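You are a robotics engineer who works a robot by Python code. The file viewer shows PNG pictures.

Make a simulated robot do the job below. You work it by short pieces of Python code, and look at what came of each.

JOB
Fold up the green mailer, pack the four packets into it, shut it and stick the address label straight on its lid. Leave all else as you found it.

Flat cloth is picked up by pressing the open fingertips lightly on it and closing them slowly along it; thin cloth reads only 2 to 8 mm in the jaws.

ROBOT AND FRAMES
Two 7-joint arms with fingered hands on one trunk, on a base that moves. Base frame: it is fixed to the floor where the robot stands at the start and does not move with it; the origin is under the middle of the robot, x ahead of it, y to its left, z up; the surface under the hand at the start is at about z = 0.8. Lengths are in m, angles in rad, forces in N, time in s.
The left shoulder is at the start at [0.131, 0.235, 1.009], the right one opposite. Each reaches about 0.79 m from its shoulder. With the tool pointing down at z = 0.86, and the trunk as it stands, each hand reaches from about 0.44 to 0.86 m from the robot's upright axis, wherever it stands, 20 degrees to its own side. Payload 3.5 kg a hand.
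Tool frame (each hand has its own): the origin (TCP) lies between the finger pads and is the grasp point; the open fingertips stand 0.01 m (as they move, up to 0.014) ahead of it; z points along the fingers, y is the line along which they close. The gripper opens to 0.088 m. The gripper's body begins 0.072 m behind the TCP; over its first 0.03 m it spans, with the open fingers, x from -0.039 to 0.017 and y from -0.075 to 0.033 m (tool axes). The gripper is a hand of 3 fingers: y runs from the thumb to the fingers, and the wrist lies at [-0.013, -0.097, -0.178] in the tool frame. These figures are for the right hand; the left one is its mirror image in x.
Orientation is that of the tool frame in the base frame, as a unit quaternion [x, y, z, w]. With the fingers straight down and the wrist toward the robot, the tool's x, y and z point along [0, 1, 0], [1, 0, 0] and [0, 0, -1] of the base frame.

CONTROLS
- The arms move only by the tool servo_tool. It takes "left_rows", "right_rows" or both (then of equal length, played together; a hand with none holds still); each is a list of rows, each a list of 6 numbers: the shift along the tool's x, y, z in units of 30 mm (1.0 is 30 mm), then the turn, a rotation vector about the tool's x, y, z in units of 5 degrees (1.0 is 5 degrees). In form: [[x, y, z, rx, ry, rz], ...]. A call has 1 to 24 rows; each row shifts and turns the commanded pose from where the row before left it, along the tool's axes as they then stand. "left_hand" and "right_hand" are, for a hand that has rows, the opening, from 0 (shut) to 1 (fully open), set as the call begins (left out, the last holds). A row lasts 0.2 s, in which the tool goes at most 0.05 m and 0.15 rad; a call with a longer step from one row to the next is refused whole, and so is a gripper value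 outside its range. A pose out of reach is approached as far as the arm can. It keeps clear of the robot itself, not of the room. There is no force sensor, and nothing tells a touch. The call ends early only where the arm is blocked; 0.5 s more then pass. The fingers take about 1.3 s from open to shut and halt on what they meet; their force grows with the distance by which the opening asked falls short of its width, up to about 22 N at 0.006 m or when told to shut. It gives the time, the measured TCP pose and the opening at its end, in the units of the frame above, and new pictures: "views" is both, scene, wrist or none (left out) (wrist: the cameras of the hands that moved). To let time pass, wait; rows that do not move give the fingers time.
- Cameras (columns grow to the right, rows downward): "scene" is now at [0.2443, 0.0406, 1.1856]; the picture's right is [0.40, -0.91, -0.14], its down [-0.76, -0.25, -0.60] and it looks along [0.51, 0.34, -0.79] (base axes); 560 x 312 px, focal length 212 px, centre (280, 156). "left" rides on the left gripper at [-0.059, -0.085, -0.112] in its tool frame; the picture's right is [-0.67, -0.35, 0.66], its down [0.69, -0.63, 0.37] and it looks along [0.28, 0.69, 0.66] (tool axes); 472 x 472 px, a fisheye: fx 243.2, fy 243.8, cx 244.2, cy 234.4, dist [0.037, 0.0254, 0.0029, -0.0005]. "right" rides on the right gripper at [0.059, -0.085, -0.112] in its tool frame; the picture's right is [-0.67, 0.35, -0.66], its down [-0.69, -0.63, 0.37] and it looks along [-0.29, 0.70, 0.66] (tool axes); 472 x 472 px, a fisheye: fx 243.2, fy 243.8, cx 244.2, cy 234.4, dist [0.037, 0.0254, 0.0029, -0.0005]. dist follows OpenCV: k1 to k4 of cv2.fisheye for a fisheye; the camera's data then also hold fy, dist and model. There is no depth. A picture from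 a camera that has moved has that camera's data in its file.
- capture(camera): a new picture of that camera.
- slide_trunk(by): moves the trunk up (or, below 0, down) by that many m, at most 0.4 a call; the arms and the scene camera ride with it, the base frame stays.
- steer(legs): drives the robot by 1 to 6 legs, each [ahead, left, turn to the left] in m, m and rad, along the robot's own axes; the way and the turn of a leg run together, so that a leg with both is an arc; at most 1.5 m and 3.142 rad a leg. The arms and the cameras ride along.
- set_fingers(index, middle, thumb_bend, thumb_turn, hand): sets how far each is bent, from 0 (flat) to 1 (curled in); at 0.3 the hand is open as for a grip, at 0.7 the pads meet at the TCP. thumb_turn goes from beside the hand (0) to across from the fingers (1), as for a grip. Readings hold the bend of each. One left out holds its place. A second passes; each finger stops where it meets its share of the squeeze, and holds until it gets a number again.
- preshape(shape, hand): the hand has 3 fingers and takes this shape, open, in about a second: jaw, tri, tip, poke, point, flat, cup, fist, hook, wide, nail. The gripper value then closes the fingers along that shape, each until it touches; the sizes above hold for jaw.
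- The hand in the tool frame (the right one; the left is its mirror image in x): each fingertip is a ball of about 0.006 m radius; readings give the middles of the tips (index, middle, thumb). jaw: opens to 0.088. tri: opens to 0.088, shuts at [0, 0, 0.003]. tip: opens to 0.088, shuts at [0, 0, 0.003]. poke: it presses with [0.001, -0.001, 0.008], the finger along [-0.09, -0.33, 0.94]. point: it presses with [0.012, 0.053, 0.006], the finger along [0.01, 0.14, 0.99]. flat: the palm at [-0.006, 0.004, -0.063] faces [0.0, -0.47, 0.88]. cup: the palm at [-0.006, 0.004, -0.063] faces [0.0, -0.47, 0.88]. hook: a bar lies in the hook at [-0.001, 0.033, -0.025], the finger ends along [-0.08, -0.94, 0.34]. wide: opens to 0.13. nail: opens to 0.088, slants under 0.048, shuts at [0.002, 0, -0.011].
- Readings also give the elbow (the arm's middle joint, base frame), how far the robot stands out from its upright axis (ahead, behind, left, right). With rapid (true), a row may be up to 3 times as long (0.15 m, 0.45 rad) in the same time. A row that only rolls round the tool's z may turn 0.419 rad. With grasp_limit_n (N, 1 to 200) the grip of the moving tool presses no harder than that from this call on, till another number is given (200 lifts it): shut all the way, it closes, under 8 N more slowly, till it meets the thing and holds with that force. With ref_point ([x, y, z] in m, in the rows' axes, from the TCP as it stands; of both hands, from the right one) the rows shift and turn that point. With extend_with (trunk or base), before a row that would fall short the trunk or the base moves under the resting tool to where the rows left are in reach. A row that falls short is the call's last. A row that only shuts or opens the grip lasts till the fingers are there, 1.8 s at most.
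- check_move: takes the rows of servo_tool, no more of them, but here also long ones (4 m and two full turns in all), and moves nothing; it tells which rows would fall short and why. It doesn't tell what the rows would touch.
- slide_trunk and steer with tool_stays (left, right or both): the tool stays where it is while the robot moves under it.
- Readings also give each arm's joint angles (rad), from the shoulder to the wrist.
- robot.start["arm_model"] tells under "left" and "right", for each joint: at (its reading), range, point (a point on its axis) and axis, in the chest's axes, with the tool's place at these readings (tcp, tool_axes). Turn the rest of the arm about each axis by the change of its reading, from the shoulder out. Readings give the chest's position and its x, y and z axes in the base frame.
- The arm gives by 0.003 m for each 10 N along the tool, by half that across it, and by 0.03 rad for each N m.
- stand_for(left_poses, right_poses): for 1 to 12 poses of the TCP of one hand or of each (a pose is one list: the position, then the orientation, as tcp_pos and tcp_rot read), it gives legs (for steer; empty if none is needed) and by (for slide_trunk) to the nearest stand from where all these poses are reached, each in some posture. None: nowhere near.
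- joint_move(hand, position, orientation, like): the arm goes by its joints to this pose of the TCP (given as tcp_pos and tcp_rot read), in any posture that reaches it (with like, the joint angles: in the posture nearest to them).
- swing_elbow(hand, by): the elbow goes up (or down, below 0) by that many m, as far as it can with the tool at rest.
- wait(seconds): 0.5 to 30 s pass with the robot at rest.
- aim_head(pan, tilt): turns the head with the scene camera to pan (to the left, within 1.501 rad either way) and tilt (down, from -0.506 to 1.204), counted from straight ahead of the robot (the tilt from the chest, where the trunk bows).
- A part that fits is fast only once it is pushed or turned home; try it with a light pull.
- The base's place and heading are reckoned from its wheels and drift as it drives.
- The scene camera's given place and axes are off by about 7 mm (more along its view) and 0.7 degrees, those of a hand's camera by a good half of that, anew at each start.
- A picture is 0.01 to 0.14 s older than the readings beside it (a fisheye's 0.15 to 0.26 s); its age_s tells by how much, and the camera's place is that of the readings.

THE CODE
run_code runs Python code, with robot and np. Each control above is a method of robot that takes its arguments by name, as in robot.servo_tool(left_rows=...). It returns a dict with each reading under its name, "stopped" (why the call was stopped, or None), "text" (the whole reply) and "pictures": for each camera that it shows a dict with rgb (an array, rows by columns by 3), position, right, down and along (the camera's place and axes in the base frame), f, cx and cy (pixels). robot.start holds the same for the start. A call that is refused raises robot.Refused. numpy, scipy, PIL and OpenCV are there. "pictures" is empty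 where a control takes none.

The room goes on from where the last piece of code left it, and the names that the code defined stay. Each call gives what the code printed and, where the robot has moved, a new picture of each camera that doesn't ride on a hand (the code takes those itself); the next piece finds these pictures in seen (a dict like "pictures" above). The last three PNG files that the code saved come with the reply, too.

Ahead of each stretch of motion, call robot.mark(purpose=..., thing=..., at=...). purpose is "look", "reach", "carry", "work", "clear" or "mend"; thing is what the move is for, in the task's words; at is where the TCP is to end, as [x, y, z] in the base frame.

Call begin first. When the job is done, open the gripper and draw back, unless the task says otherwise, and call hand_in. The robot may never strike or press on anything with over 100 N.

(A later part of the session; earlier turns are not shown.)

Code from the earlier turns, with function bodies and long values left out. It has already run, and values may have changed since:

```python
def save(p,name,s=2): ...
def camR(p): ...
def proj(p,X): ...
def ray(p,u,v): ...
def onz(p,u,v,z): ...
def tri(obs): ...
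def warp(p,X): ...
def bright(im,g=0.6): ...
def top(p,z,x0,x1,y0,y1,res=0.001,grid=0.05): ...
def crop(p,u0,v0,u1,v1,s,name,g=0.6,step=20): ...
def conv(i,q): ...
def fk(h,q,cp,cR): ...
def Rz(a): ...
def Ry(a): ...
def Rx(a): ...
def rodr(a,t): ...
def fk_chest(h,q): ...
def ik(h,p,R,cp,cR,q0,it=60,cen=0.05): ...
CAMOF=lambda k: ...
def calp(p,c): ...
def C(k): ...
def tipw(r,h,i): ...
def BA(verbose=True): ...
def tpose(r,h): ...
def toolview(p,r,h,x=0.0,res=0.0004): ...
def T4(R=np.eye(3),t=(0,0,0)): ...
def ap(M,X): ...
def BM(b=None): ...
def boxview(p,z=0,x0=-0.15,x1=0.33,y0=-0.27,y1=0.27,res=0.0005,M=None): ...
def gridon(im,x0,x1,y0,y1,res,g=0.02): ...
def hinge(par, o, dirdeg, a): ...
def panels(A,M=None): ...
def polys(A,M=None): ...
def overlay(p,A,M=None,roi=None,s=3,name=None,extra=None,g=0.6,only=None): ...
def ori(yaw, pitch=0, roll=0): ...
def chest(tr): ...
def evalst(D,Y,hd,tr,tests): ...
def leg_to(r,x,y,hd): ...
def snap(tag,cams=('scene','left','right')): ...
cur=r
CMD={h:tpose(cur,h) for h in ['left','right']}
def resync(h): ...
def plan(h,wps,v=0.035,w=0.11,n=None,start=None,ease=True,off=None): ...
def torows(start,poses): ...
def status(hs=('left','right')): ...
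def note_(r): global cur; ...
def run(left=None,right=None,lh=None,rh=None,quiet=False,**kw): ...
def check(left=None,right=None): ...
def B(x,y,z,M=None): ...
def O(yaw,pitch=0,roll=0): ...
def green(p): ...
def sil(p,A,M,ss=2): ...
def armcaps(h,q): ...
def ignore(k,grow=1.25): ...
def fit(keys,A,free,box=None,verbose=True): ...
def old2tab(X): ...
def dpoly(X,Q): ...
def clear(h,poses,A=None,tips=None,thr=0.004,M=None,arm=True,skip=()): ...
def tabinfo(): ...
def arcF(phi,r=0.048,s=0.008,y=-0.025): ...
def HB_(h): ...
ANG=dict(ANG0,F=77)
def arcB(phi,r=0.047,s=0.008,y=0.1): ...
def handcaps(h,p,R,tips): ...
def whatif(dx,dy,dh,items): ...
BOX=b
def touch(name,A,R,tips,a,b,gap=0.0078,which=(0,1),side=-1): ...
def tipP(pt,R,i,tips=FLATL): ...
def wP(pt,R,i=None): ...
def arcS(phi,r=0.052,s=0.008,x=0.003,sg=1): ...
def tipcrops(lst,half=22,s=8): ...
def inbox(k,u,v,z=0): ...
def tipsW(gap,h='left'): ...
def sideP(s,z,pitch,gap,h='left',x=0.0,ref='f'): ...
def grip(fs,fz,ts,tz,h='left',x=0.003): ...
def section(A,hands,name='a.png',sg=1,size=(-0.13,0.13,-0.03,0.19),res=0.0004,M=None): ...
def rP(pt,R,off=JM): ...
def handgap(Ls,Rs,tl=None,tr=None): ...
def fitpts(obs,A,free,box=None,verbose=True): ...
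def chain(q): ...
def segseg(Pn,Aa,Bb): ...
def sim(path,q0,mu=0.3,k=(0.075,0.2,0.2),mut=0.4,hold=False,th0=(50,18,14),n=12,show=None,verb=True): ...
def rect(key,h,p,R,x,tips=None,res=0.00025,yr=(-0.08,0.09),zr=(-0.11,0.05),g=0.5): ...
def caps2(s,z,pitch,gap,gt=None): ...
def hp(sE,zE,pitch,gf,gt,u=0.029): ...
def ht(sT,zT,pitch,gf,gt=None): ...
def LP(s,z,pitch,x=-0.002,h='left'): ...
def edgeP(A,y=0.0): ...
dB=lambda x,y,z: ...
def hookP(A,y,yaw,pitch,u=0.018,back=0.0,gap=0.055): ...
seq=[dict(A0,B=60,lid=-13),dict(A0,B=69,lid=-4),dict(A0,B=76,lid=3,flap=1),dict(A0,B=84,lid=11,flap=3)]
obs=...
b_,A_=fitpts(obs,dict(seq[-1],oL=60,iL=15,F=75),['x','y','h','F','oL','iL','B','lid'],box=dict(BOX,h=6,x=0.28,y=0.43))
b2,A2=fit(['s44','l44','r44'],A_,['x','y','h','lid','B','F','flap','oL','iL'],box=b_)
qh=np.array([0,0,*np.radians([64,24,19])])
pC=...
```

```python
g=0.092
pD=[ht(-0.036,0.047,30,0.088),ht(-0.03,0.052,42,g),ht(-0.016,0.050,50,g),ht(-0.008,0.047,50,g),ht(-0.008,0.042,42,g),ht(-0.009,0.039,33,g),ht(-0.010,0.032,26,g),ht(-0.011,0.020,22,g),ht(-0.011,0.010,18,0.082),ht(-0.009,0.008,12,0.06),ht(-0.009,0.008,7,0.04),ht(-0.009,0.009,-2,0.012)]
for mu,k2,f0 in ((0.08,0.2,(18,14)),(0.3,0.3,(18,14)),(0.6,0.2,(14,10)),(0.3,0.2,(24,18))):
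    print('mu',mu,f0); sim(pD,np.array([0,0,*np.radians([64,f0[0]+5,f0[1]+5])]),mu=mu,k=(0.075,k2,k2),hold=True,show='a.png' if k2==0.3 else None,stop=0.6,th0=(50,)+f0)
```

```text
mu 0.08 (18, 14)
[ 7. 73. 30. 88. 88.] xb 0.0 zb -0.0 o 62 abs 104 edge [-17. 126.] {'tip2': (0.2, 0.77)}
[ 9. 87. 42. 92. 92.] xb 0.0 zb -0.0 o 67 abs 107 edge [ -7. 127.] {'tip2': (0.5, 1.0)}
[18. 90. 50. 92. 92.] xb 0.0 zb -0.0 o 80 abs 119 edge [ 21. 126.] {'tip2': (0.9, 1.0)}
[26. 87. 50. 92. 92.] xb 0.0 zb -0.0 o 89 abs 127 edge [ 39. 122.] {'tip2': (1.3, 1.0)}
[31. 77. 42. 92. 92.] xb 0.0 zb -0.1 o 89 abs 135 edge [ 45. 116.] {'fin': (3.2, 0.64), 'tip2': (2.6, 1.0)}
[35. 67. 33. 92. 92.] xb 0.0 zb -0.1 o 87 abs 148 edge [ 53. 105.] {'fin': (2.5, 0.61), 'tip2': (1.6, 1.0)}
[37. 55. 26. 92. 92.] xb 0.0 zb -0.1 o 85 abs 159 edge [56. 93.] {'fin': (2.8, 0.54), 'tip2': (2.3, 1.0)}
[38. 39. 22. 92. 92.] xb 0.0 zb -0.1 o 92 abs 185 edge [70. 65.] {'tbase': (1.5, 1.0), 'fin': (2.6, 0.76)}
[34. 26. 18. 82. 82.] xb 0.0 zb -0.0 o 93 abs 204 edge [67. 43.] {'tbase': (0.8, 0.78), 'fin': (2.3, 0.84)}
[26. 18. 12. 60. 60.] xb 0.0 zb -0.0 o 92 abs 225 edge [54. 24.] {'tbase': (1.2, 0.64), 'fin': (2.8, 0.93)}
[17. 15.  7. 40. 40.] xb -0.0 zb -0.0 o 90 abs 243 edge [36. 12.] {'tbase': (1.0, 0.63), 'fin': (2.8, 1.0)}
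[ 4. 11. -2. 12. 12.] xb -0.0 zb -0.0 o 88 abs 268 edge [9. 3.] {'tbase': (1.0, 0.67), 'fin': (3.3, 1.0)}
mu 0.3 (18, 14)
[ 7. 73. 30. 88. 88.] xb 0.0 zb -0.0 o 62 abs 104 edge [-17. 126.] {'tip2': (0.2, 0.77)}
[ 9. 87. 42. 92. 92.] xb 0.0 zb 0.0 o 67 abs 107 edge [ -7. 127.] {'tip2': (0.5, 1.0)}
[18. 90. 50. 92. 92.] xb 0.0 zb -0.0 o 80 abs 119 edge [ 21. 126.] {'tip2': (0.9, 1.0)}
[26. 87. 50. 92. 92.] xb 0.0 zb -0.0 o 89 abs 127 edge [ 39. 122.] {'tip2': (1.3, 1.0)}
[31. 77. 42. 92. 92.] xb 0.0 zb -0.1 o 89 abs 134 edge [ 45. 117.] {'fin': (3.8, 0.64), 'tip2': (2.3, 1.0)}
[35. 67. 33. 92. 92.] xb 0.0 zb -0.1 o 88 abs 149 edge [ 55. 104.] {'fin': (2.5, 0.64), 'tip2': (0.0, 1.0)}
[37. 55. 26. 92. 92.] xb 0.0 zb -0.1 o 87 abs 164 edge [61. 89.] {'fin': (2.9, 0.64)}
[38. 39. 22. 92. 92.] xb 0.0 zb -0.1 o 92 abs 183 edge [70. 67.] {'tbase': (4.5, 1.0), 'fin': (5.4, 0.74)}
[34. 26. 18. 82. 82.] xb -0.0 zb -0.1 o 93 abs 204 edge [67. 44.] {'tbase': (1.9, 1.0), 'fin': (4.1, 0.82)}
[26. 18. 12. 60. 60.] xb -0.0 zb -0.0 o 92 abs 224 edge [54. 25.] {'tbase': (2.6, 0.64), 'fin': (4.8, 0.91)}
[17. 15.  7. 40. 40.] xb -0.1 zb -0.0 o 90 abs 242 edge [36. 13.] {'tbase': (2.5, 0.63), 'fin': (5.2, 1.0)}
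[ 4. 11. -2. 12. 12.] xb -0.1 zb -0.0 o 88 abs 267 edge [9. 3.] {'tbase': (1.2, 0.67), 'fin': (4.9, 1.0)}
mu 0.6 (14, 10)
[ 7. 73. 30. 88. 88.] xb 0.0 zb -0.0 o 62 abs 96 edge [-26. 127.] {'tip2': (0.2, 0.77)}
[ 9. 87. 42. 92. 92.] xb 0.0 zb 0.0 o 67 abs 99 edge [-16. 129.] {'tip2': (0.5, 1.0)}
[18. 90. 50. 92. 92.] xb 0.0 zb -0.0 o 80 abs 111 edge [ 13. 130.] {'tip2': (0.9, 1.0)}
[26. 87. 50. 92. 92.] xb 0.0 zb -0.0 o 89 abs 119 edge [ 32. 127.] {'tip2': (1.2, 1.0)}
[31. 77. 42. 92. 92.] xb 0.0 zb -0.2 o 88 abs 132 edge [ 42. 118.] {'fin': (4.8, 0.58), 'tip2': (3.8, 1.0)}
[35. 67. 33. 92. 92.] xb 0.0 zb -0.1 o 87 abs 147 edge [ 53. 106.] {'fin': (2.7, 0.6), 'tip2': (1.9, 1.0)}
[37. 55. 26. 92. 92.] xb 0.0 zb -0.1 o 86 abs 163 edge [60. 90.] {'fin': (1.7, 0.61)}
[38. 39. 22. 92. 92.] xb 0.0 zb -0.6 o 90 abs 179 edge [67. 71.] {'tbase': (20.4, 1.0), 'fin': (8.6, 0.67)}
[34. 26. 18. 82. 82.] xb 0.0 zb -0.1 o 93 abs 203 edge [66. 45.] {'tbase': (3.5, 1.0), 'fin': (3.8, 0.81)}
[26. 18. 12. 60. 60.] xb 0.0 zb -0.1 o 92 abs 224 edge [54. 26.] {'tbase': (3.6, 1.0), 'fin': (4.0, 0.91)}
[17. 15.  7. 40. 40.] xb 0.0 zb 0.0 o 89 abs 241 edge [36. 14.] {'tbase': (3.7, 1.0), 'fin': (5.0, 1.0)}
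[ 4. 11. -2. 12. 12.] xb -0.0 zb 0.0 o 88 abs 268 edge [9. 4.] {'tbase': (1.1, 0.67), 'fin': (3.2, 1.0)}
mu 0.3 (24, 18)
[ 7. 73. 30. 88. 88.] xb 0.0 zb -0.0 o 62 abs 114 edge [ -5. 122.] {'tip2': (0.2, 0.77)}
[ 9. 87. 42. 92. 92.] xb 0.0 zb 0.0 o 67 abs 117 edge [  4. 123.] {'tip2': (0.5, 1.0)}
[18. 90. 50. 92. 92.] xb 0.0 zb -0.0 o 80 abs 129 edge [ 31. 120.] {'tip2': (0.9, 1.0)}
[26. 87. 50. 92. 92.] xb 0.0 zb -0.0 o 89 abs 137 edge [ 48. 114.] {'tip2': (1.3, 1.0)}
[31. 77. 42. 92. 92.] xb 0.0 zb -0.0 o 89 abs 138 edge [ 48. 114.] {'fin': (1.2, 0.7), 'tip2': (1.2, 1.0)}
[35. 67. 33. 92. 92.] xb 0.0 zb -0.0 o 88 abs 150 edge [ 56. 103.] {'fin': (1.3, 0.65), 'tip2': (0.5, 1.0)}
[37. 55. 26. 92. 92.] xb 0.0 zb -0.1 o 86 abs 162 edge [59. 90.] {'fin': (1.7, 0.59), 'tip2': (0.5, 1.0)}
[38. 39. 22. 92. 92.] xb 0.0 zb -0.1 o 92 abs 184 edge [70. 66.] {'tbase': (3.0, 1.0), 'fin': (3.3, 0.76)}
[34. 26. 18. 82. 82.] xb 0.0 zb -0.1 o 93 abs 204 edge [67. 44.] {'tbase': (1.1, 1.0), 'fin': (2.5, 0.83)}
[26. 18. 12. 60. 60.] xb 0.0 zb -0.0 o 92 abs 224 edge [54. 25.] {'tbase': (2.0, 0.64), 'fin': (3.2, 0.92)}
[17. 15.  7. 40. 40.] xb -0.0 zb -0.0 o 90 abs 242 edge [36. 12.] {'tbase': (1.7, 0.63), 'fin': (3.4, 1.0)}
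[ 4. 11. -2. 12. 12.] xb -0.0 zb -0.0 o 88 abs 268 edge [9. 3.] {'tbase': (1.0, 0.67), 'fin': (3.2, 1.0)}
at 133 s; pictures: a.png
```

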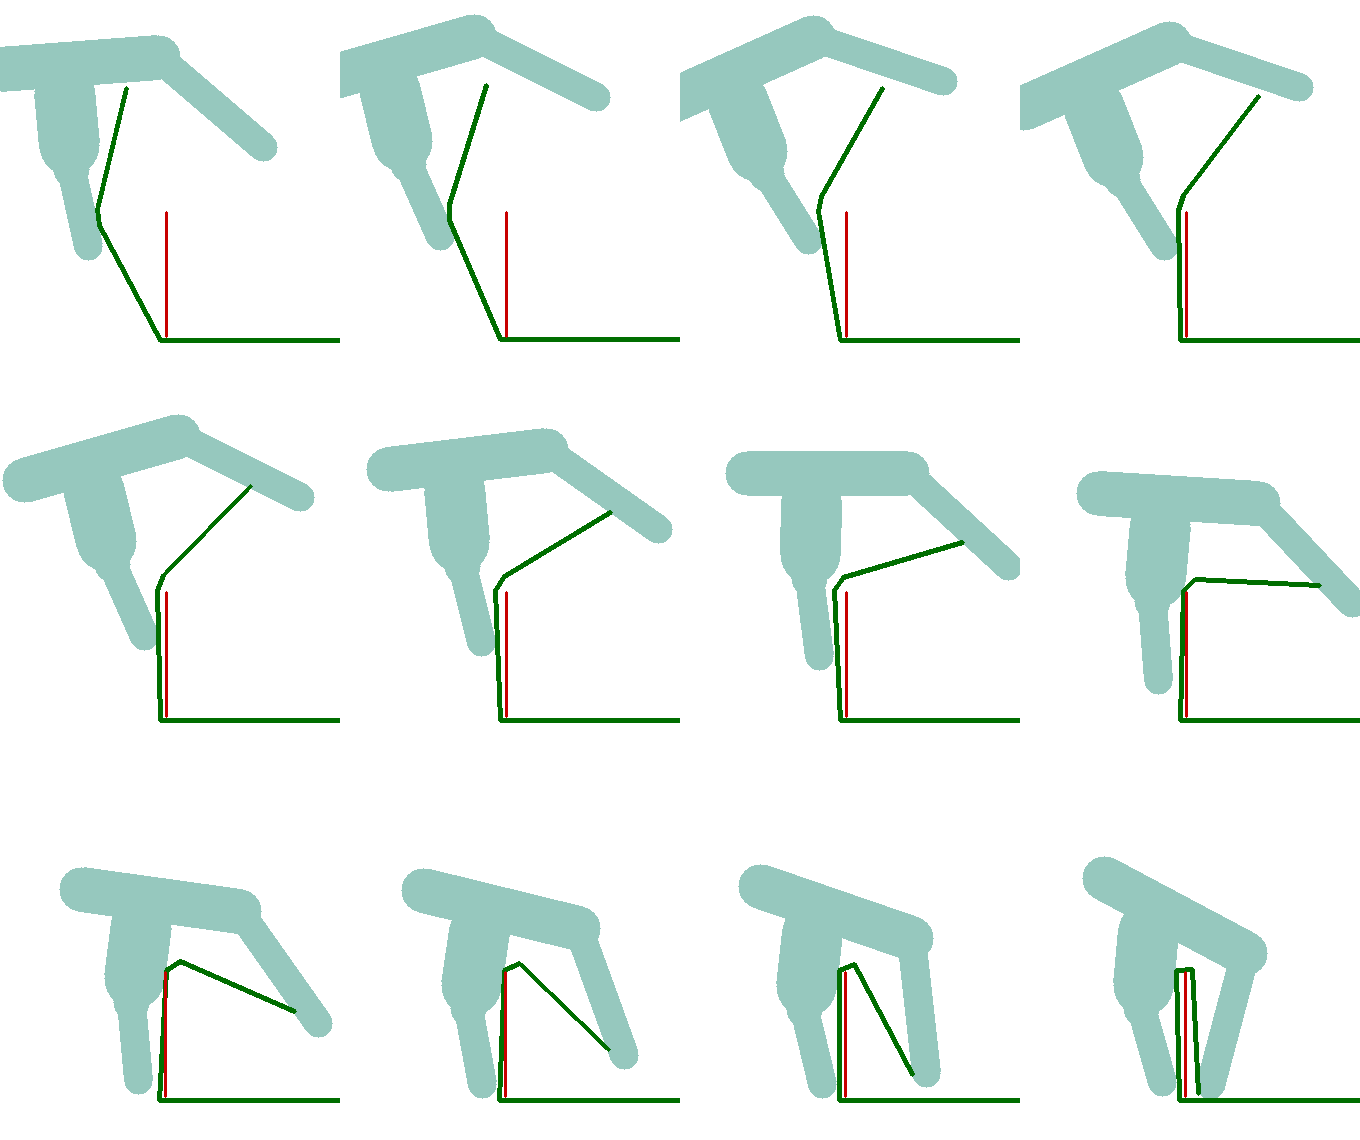

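```python
print(np.round(ap(np.linalg.inv(BM()),edgeP(ANG)),4))
Rr=[(B(0.067,-0.024,0.2325),O(26,-3)),(B(0.071,-0.019,0.228),O(18,-3)),(B(0.0755,-0.015,0.225),O(10,-3)),(B(0.080,-0.012,0.224),O(3,-3)),(B(0.083,-0.011,0.224),O(0,-3))]
Rr=[(p,R) for p,R in Rr]; check(right=Rr)
robot.mark(purpose='reach',thing='lid flap of the green mailer',at=[float(x) for x in Rr[-1][0]])
r=run(right=Rr+Rr[-1:]*2,rh=0.0)
snap('45')
b2,A2=fit(['s45','l45','r45'],ANG,['x','y','h','lid','B','F','flap','oL','iL'])
BOX.update(b2); ANG.update(A2); status()
overlay(C('r45'),ANG,name='a.png',s=2); overlay(C('l45'),ANG,name='b.png',s=2);
```

```text
[0.0816 0.     0.2484]
right every row is in reach
right fingertips at the last pose, as now bent (base frame): [[0.398, 0.431, 1.022], [0.399, 0.417, 1.023], [0.325, 0.418, 1.027]]
right tcp(box) [ 80.2 -11.5 226.1] err mm [-2.8 -0.5  2.1] deg [-0.1 -0.3  0. ] w 0.0173 bend [0.63, 0.63, 0.6, 1.0] 
   tips(box) [[94.0, -6.2, 221.4], [93.0, -20.0, 221.5], [62.2, -11.4, 223.2]]
{'x': 0.276, 'y': 0.4199, 'h': 4.2, 'lid': -15.9, 'B': 93.8, 'F': 75.7, 'flap': 5.5, 'oL': 64.8, 'iL': -2.9} sens [ 8.79  4.87 15.4  10.75 14.67  4.52  3.66  3.22  2.12]
left tcp(box) [  0.5 107.5  63.2] err mm [-2.2  1.1 -0.3] deg [ 0.  -0.1 -0.1] w 0.0833 bend [0.3, 0.3, 0.34, 0.97] 
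   tips(box) [[5.3, 62.9, 84.9], [19.4, 65.2, 82.6], [-10.1, 150.0, 39.0]]
right tcp(box) [ 85.5  -4.5 226.1] err mm [-2.8 -0.6  2.1] deg [-0.1 -0.3  0. ] w 0.0173 bend [0.63, 0.63, 0.6, 1.0] 
   tips(box) [[99.2, 1.3, 221.4], [98.6, -12.5, 221.5], [67.6, -5.1, 223.2]]
at 135 s; pictures: scene, a.png, b.png
```

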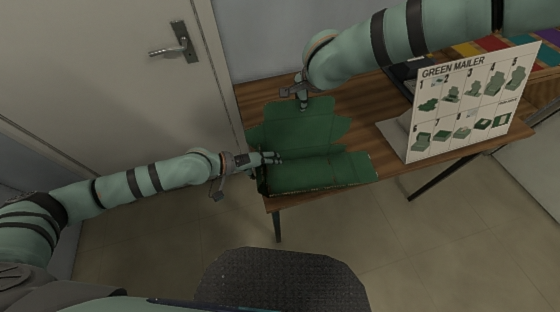

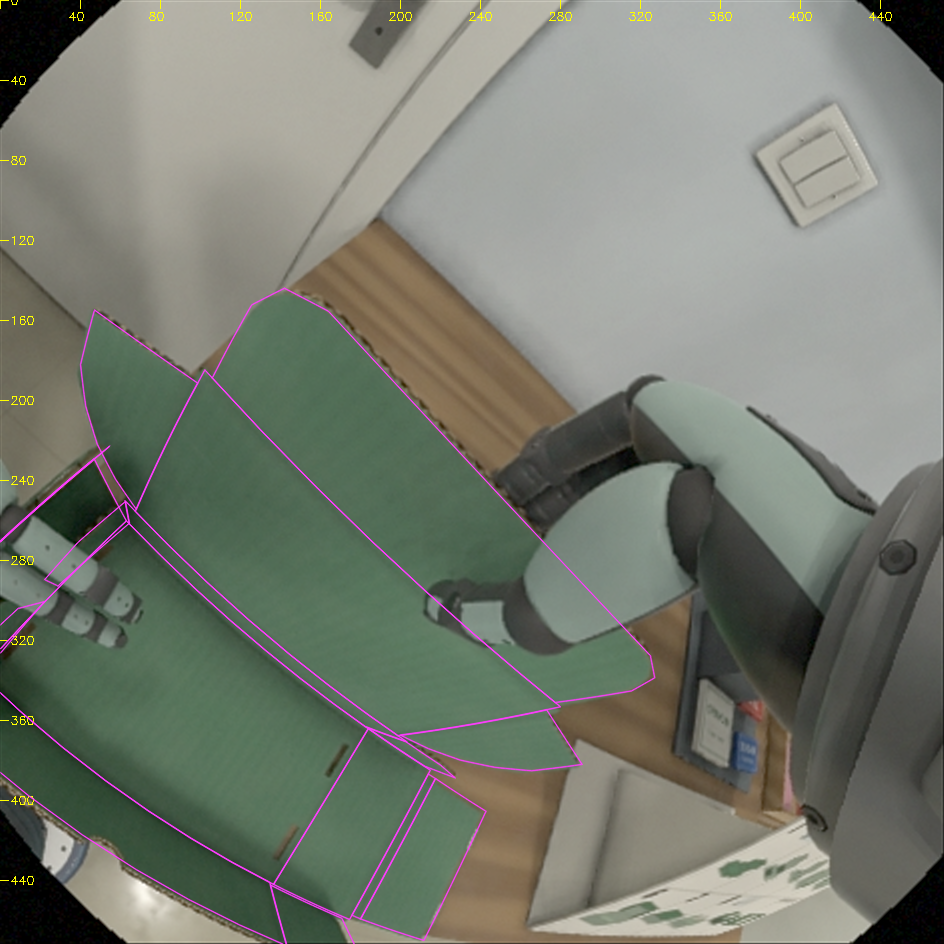

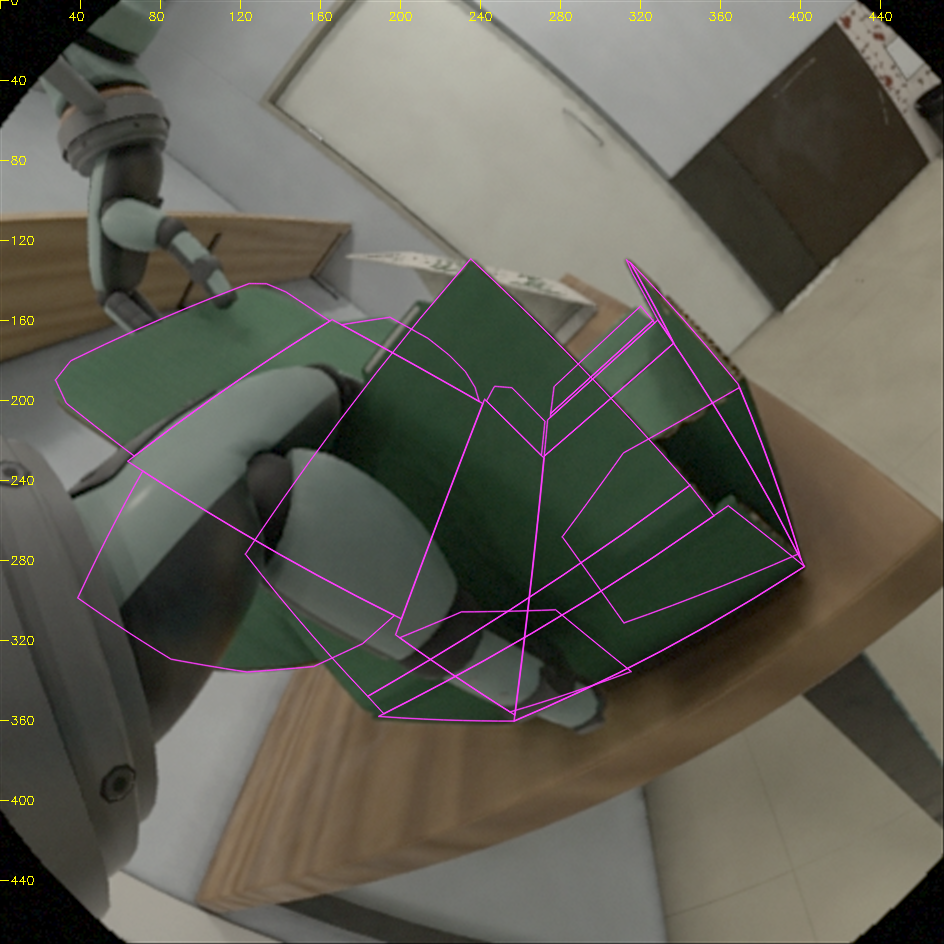

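```python
def LH(h5,x=0.0005,ds=0.001,dz=-0.0005,h='left'): return LP(h5[0]+ds,h5[1]+dz,h5[2],x=x,h=h)
g=0.088
WL=[LH(ht(-0.039,0.049,32,g)),LH(ht(-0.031,0.052,42,g)),LH(ht(-0.017,0.050,50,g)),LH(ht(-0.0085,0.047,50,g))]
L=plan('left',WL,v=0.012,w=0.09)
p,R=CMD['right']; Rr=[(p+dB(0.004,0,0),R),(p+dB(0.006,0,0),R)]
check(left=L); clear('left',L,ANG,thr=0.006); handgap(L,Rr)
robot.mark(purpose='work',thing='left side wall of the green mailer',at=[float(x) for x in L[-1][0]])
r=run(left=L+L[-1:],right=Rr)
snap('46')
b2,A2=fit(['s46','l46','r46'],dict(ANG,oL=88),['x','y','h','lid','B','F','flap','oL','iL'])
BOX.update(b2); ANG.update(A2); status()
overlay(C('r46'),ANG,name='a.png',s=2); overlay(C('l46'),ANG,name='b.png',s=2); section(ANG,[('left',*tpose(cur,'left'),cur['left_fingertips'])],name='c.png');
```

```text
left every row is in reach
left fingertips at the last pose, as now bent (base frame): [[0.264, 0.473, 0.926], [0.278, 0.473, 0.924], [0.264, 0.538, 0.85]]
left n 9 joint margin 0.54 ikerr 0.0000 {'iL/f0': (np.float64(2.3), 0), 'iL/f1': (np.float64(0.4), 0), 'iL/palm': (np.float64(-2.6), 0), 'oL/tip2': (np.float64(-4.3), 6), 'sL/tip2': (np.float64(-5.5), 7), 'iL/tip2': (np.float64(-6.7), 7), 'iL/tbase': (np.float64(-1.1), 8), 'eBL/tip2': (np.float64(2.1), 8), 'sL/tbase': (np.float64(4.8), 8)}
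hand gap (np.float64(0.118), 8, 'f1', 'tip2')
left tcp(box) [-2.1 86.2 85.6] err mm [-2.6 -0.6 -0.2] deg [ 0.3 -0.2 -0. ] w 0.0859 bend [0.3, 0.3, 0.23, 0.97] 
   tips(box) [[-7.3, 52.7, 122.2], [6.9, 51.1, 120.4], [-1.7, 118.2, 46.8]]
right tcp(box) [ 92.2  -6.1 224.8] err mm [-2.1 -2.2  0.8] deg [-0.1 -0.3  0. ] w 0.0004 bend [0.71, 0.71, 0.67, 1.0] 
   tips(box) [[93.5, -1.5, 221.9], [94.6, -13.8, 221.3], [84.1, -6.4, 223.0]]
{'x': 0.269, 'y': 0.4165, 'h': 4.5, 'lid': -15.6, 'B': 91.9, 'F': 74.5, 'flap': 4.1, 'oL': 84.6, 'iL': -6.9} sens [ 8.57  5.4  13.72 10.54 14.42  3.63  4.01  3.89  2.41]
left tcp(box) [ 5.7 89.  85.6] err mm [-2.6 -0.6 -0.2] deg [ 0.3 -0.2 -0. ] w 0.0859 bend [0.3, 0.3, 0.23, 0.97] 
   tips(box) [[0.3, 55.6, 122.2], [14.5, 53.9, 120.4], [6.3, 121.0, 46.8]]
right tcp(box) [ 99.4  -3.8 224.8] err mm [-2.1 -2.2  0.8] deg [-0.1 -0.3  0. ] w 0.0004 bend [0.71, 0.71, 0.67, 1.0] 
   tips(box) [[100.8, 0.8, 221.9], [101.7, -11.6, 221.3], [91.4, -4.1, 223.0]]
at 138 s; pictures: scene, a.png, b.png, c.png
```

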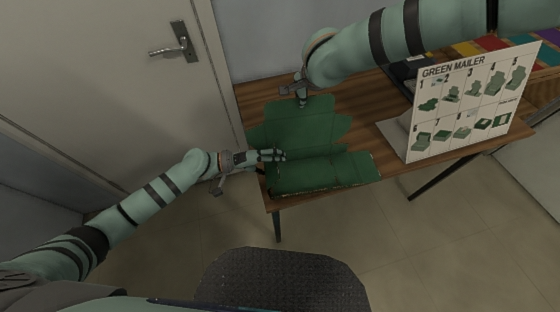

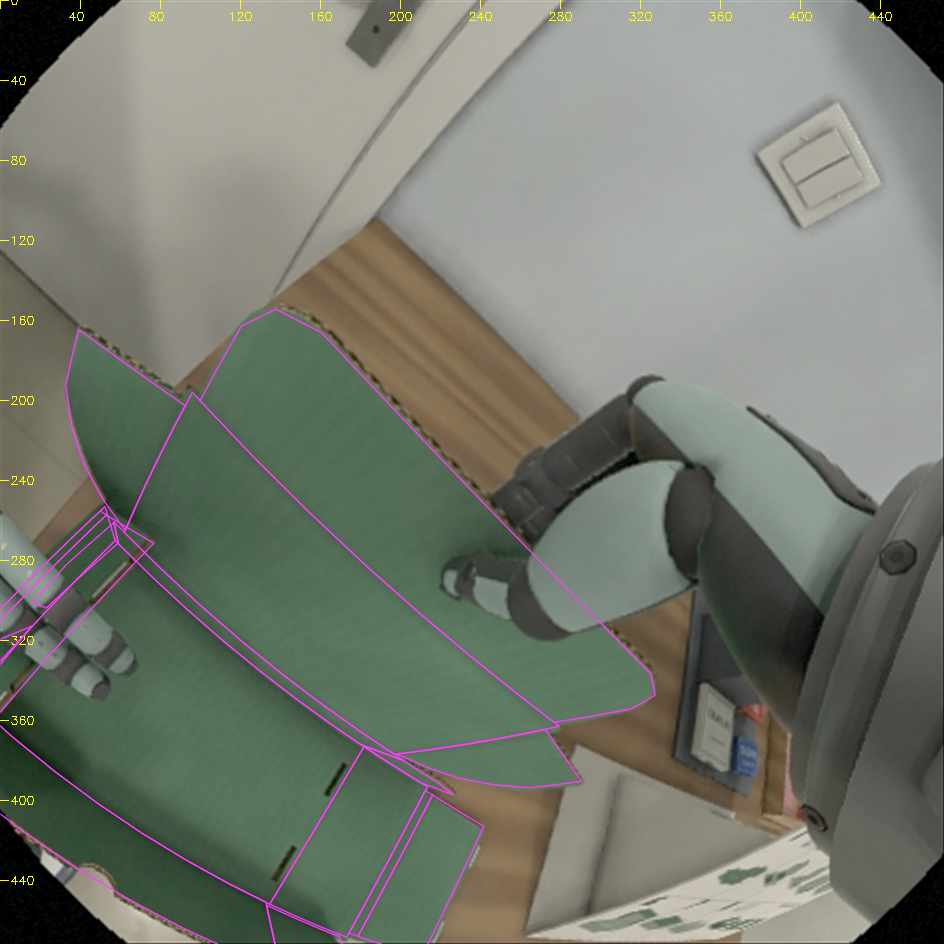

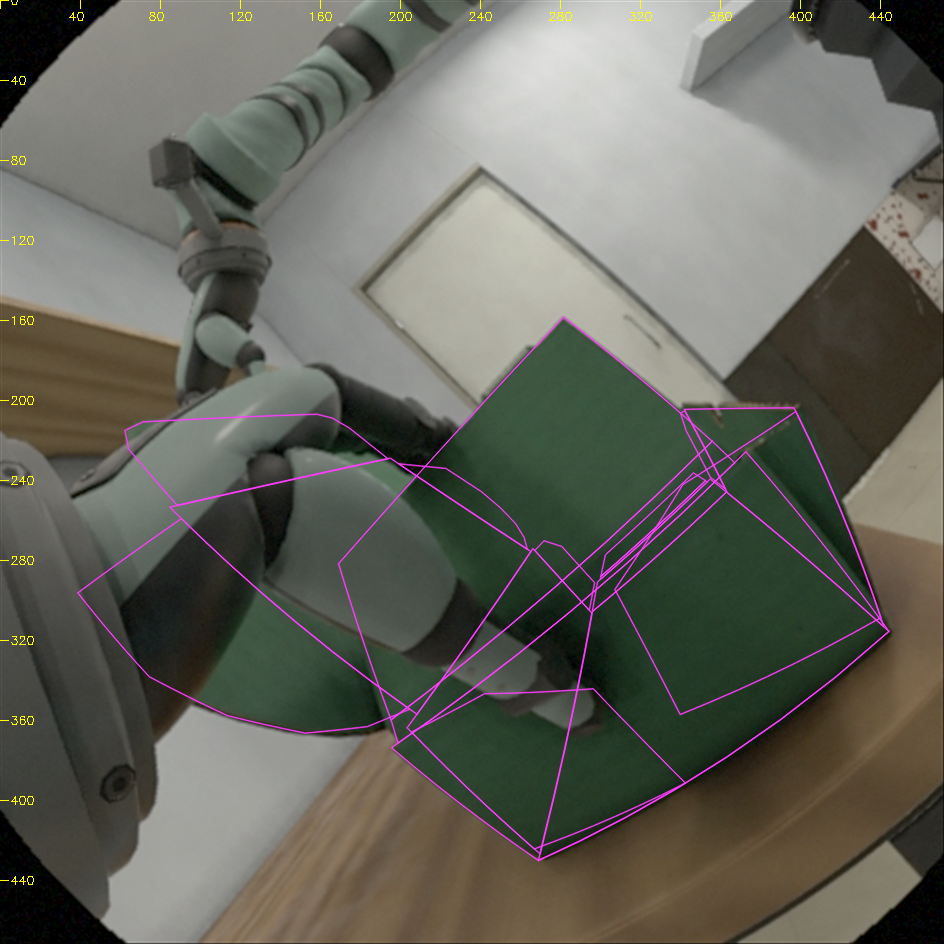

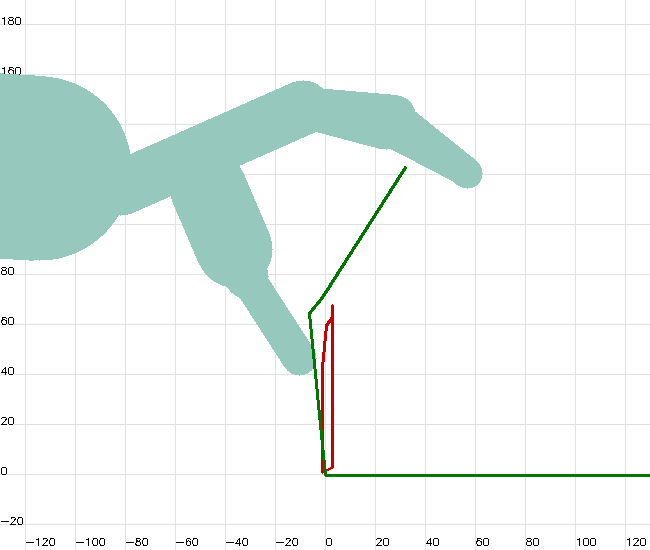

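```python
g=0.087
pE=[ht(-0.010,0.047,50,g),ht(-0.007,0.041,47,g),ht(-0.0075,0.033,38,g),ht(-0.009,0.025,29,g),ht(-0.010,0.017,22,g),ht(-0.011,0.011,18,g)]
for mu in (0.15,0.45): sim(pE,np.array([0,0,*np.radians([85,21,17])]),mu=mu,hold=True,stop=0.6,th0=(50,16,12))
L=plan('left',[LH(h,x=-0.0005) for h in pE[1:]],v=0.008,w=0.06)
check(left=L); handgap(L,[CMD['right']]); tabinfo()
robot.mark(purpose='work',thing='left inner wall of the green mailer',at=[float(x) for x in L[-1][0]])
r=run(left=L+L[-1:])
snap('47')
A1=dict(ANG,oL=91,sL=58,iL=50)
b2,A2=fit(['s47','l47','r47'],A1,['x','y','h','lid','B','F','flap','oL','iL'])
overlay(C('r47'),A2,M=BM(b2),name='a.png',s=2); overlay(C('l47'),A2,M=BM(b2),name='b.png',s=2); overlay(C('s47'),A2,M=BM(b2),roi=(230,80,390,210),s=6,name='c.png');
```

```text
[21. 86. 50. 87. 87.] xb 0.0 zb -0.1 o 86 abs 124 edge [ 33. 124.] {'fin': (3.1, 0.7), 'tip2': (2.9, 1.0)}
[26. 78. 47. 87. 87.] xb 0.0 zb -0.1 o 90 abs 143 edge [ 53. 109.] {'fin': (3.0, 0.91), 'tip2': (2.6, 1.0)}
[31. 65. 38. 87. 87.] xb 0.0 zb -0.1 o 90 abs 163 edge [64. 90.] {'fin': (1.9, 0.94), 'tip2': (0.7, 1.0)}
[34. 50. 29. 87. 87.] xb 0.0 zb -0.1 o 87 abs 175 edge [63. 76.] {'fin': (2.1, 0.8), 'tip2': (0.7, 1.0)}
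[36. 37. 22. 87. 87.] xb 0.0 zb -0.1 o 92 abs 191 edge [70. 58.] {'tbase': (1.5, 1.0), 'fin': (2.6, 0.83)}
[36. 27. 18. 87. 87.] xb 0.0 zb -0.1 o 95 abs 201 edge [71. 47.] {'tbase': (0.8, 1.0), 'fin': (2.1, 0.82)}
[21. 86. 50. 87. 87.] xb 0.0 zb -0.1 o 86 abs 122 edge [ 31. 125.] {'fin': (3.8, 0.66), 'tip2': (3.9, 1.0)}
[26. 78. 47. 87. 87.] xb 0.0 zb -0.3 o 86 abs 132 edge [ 39. 119.] {'fin': (10.7, 0.67), 'tip2': (11.2, 1.0)}
[31. 65. 38. 87. 87.] xb 0.1 zb -0.2 o 83 abs 152 edge [ 50. 101.] {'fin': (7.7, 0.68), 'tip2': (12.3, 1.0)}
[34. 50. 29. 87. 87.] xb 0.1 zb -0.2 o 84 abs 170 edge [59. 82.] {'tbase': (4.2, 1.0), 'fin': (4.9, 0.7), 'tip2': (4.0, 1.0)}
[36. 37. 22. 87. 87.] xb 0.1 zb -0.1 o 92 abs 191 edge [69. 59.] {'tbase': (3.9, 1.0), 'fin': (3.9, 0.81)}
[36. 27. 18. 87. 87.] xb 0.1 zb -0.1 o 95 abs 201 edge [71. 47.] {'tbase': (0.3, 0.83), 'fin': (1.7, 0.82)}
left every row is in reach
left fingertips at the last pose, as now bent (base frame): [[0.258, 0.442, 0.843], [0.272, 0.443, 0.841], [0.256, 0.537, 0.813]]
hand gap (np.float64(0.125), 0, 'f1', 'tip2')
FL [ 28. -22.]; FR [  -1. -242.]; ftopL [-36. -17.]; ftopR [ -64. -231.]; lidL0 [219. -58.]; lidL1 [338. -73.]; wing [306. -12.]; rflap [ -14. -375.]; rout [  -9. -306.]; c [  77. -140.]; left tcp(box) [-3.6 74.3 28. ] err mm [-3.1  0.5  1. ] deg [-0.1 -0.2 -0.1] w 0.1067 bend [0.36, 0.3, 0.14, 0.97] 
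   tips(box) [[-9.1, 31.6, 37.0], [5.5, 26.2, 39.3], [-3.9, 127.2, 13.6]]
{'x': 0.2657, 'y': 0.4142, 'h': 5.3, 'lid': -14.7, 'B': 90.9, 'F': 73.3, 'flap': 2.0, 'oL': 89.7, 'iL': 50.0} sens [ 9.04  6.45 14.41 11.05 15.13  5.14  3.97  2.74  0.  ]
at 142 s; pictures: scene, a.png, b.png, c.png
```

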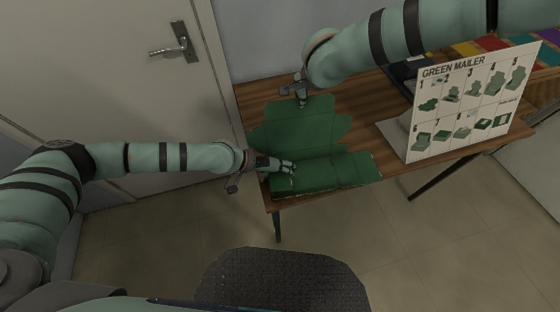

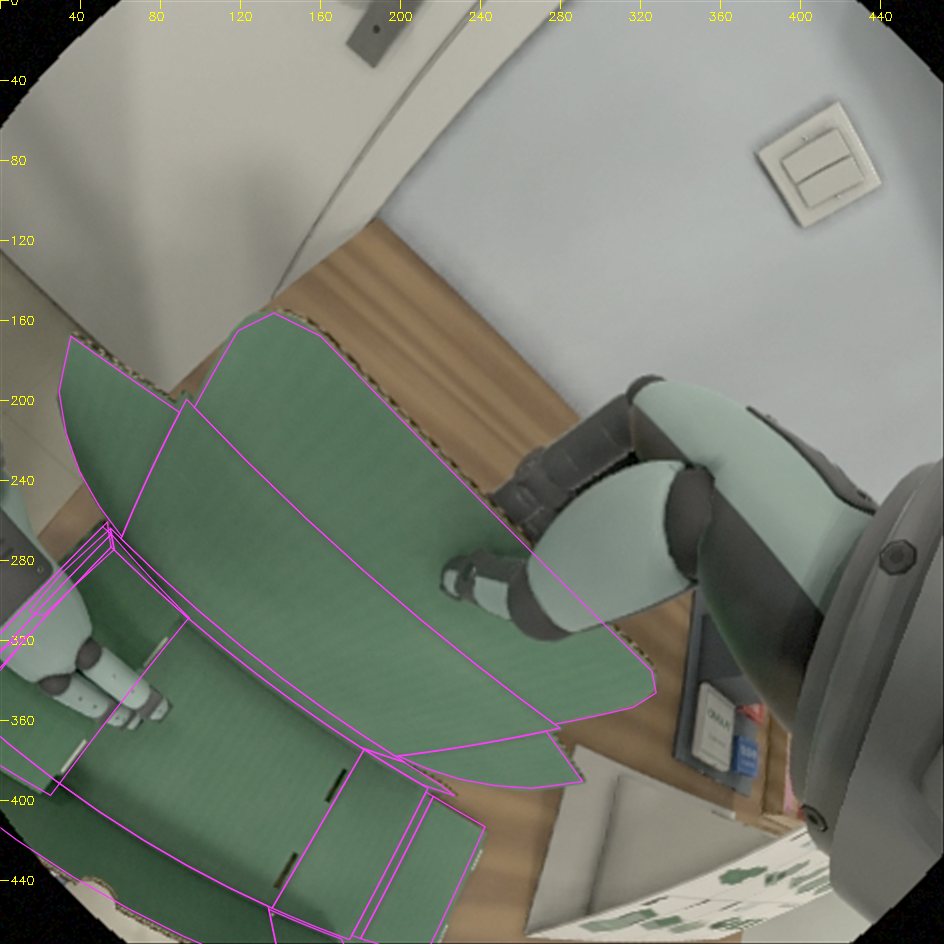

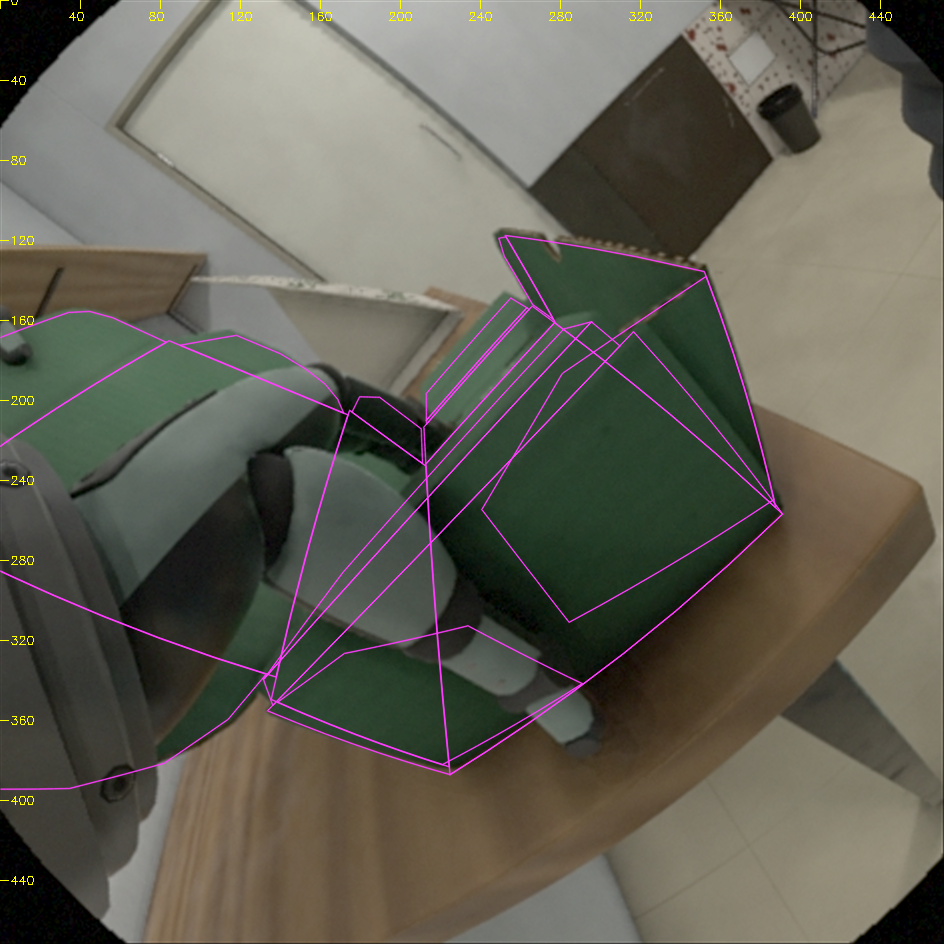

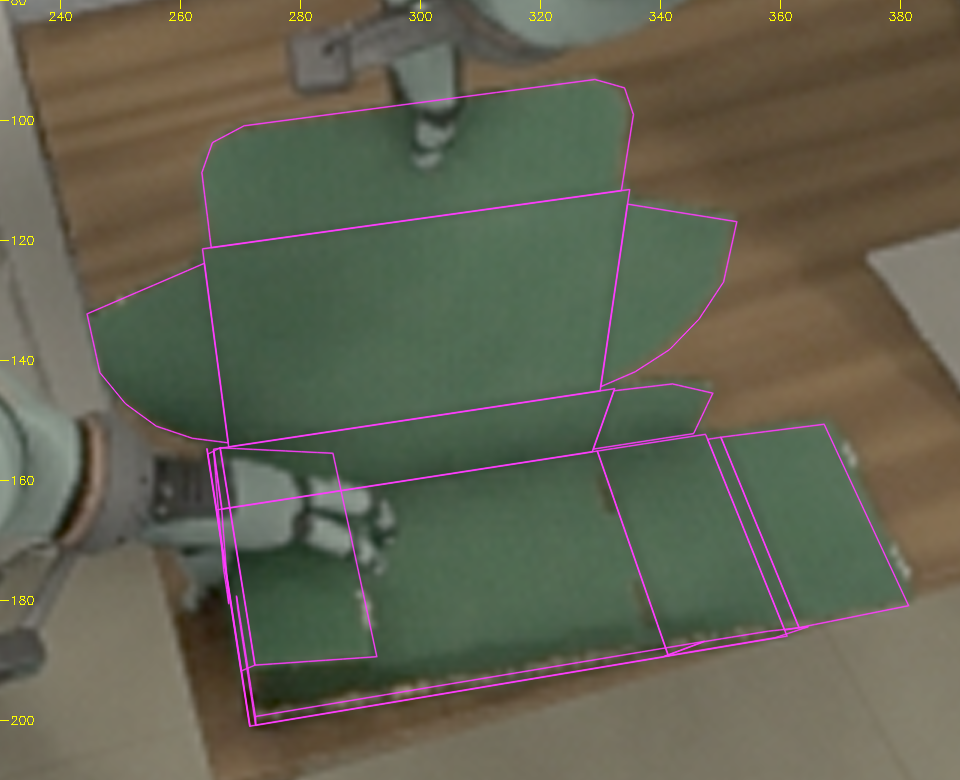

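```python
BOX.update(b2); ANG.update(A2); status(['left'])
L=plan('left',[LH(ht(-0.010,0.009,10,0.05),x=0.001)],n=4,ease=False)
robot.mark(purpose='work',thing='left inner wall of the green mailer',at=[float(x) for x in L[-1][0]])
r=run(left=L+L[-1:]*2,lh=0.05/0.13)
snap('48')
A1=dict(ANG,oL=91,sL=58,iL=85)
b2,A2=fit(['s48','l48','r48'],A1,['x','y','h','lid','B','F','flap','oL'])
overlay(C('r48'),A2,M=BM(b2),name='a.png',s=2); overlay(C('l48'),A2,M=BM(b2),name='b.png',s=2); overlay(C('s48'),A2,M=BM(b2),roi=(230,80,390,210),s=6,name='c.png');
```

```text
left tcp(box) [ 0.9 76.4 28. ] err mm [-3.1  0.6  1. ] deg [-0.1 -0.2 -0.1] w 0.1067 bend [0.36, 0.3, 0.14, 0.97] 
   tips(box) [[-5.2, 33.8, 37.0], [9.3, 28.2, 39.3], [1.4, 129.3, 13.6]]
left tcp(box) [-2.1 90.3 19. ] err mm [-3.1  0.8  1.9] deg [ 0.  -0.1  0.1] w 0.083 bend [0.38, 0.3, 0.19, 0.97] 
   tips(box) [[-7.5, 48.4, 22.5], [7.2, 41.2, 23.4], [-2.8, 144.1, 11.4]]
{'x': 0.2617, 'y': 0.4189, 'h': 3.9, 'lid': -14.6, 'B': 89.9, 'F': 72.8, 'flap': 1.6, 'oL': 90.4} sens [ 8.61  5.8  14.6  10.89 15.    4.77  3.83  2.52]
at 144 s; pictures: scene, a.png, b.png, c.png
```

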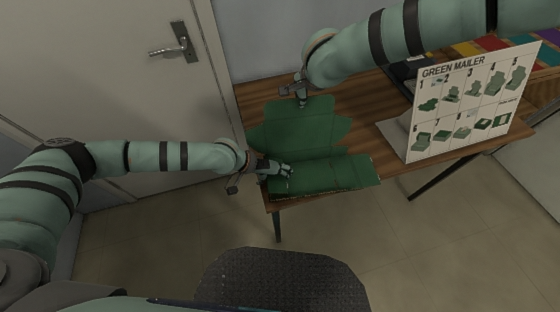

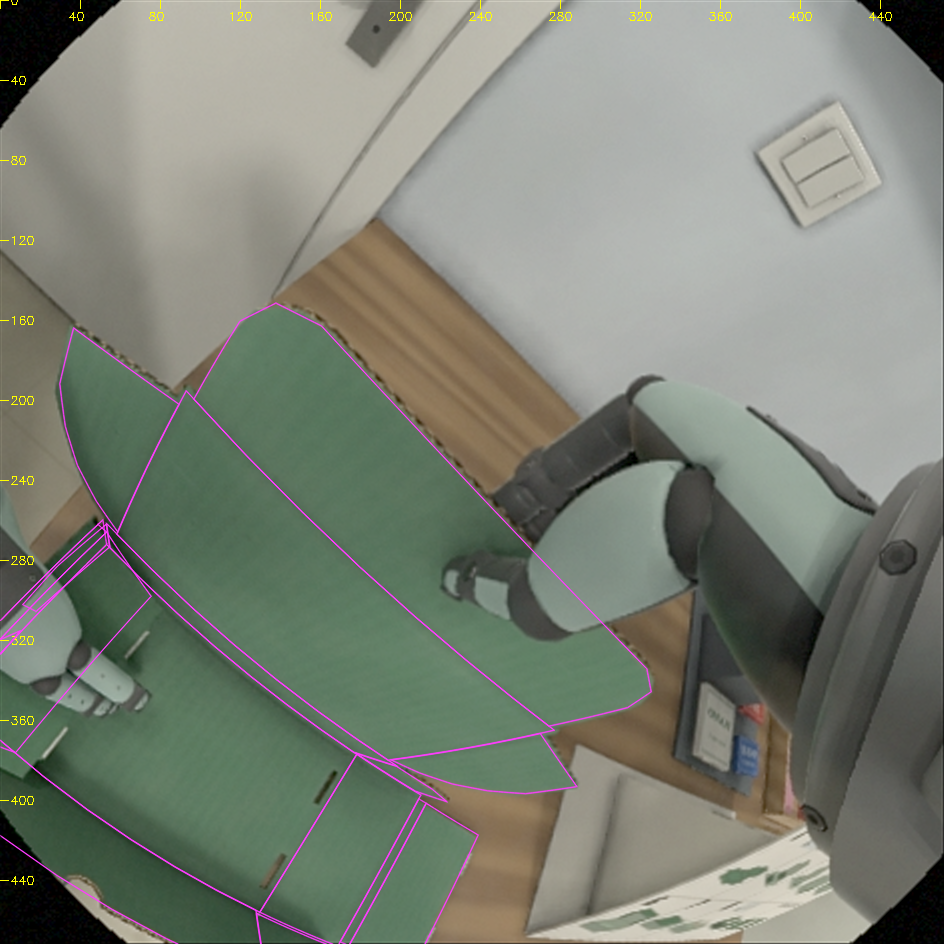

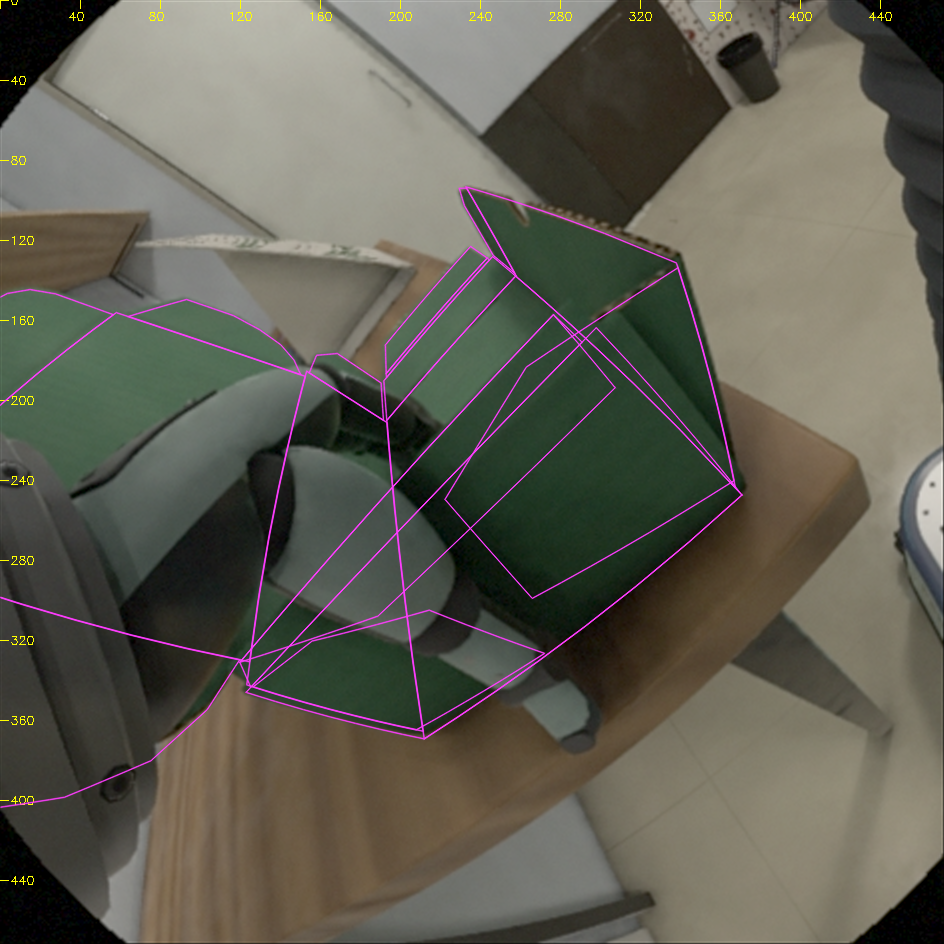

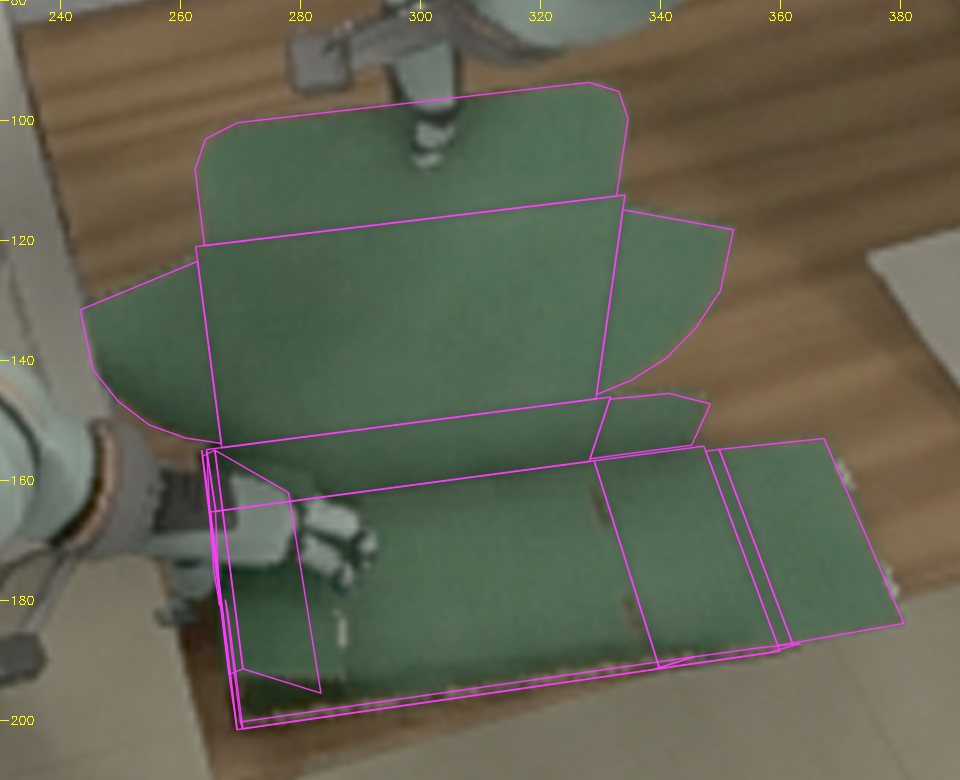

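```python
BOX.update(b2); ANG.update(A2)
obs=[('r48','iL',(0.065,-0.034),(69,322)),('r48','iL',(0.065,0.034),(27.5,372)),('s48','iL',(0.065,0.034),(287,185))]
b_,A_=fitpts(obs,ANG,['iL']); ANG.update(A_)
crop(C('l48'),230,100,390,260,6,'a.png',g=0.45)
crop(C('l48'),110,150,310,350,5,'b.png',g=0.45)
section(ANG,[('left',*tpose(cur,'left'),cur['left_fingertips'])],name='c.png'); print(cur['left_fingertips']); print(r['text'][:1500])
```

```text
{'iL': 69.2} res [1.7 5.1 0.9]
[[-0.0054, 0.0419, 0.0038], [0.0092, 0.0492, 0.0042], [-0.0006, -0.0543, -0.0019]]
t: 143.7
left_tcp_pos: [0.2552, 0.5039, 0.8215]
left_tcp_rot: [0.995, 0.047, 0.005, 0.087]
left_gripper_width: 0.083
left_shape: wide
left_bend: [0.38, 0.3, 0.19, 0.97]
left_fingertips: [[-0.0054, 0.0419, 0.0038], [0.0092, 0.0492, 0.0042], [-0.0006, -0.0543, -0.0019]]
left_joint angles: [0.909, 0.846, -1.408, 1.785, 1.299, -0.442, -0.096]
left_elbow: [0.1802, 0.8798, 1.0992]
right_tcp_pos: [0.3682, 0.4207, 1.0269]
right_tcp_rot: [0.666, 0.745, -0.018, -0.016]
right_gripper_width: 0.0004
right_shape: jaw
right_bend: [0.71, 0.71, 0.67, 1.0]
right_fingertips: [[0.0043, 0.0014, 0.0026], [-0.0099, 0.0016, 0.0027], [0.0, -0.007, 0.0016]]
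right_joint angles: [2.035, 0.609, -2.018, 1.7, 1.494, -0.82, 1.667]
right_elbow: [0.1326, 0.2064, 1.3699]
left joints allow a turn about the tool's z of: [0.0, -2.094]
trunk travel left (down, up): [-0.301, 0.154]
robot x, y, heading: [-0.1404, 0.5222, -0.175]
stands out: [0.562, 0.256, 0.481, 0.325]
chest position: [-0.1491, 0.5226, 1.225]
chest axes: [[0.982, -0.1764, -0.067], [0.1768, 0.9842, -0.0006], [0.0661, -0.0113, 0.9978]]
head pan, tilt: [0.099, 0.949]
at 144 s; pictures: a.png, b.png, c.png
```

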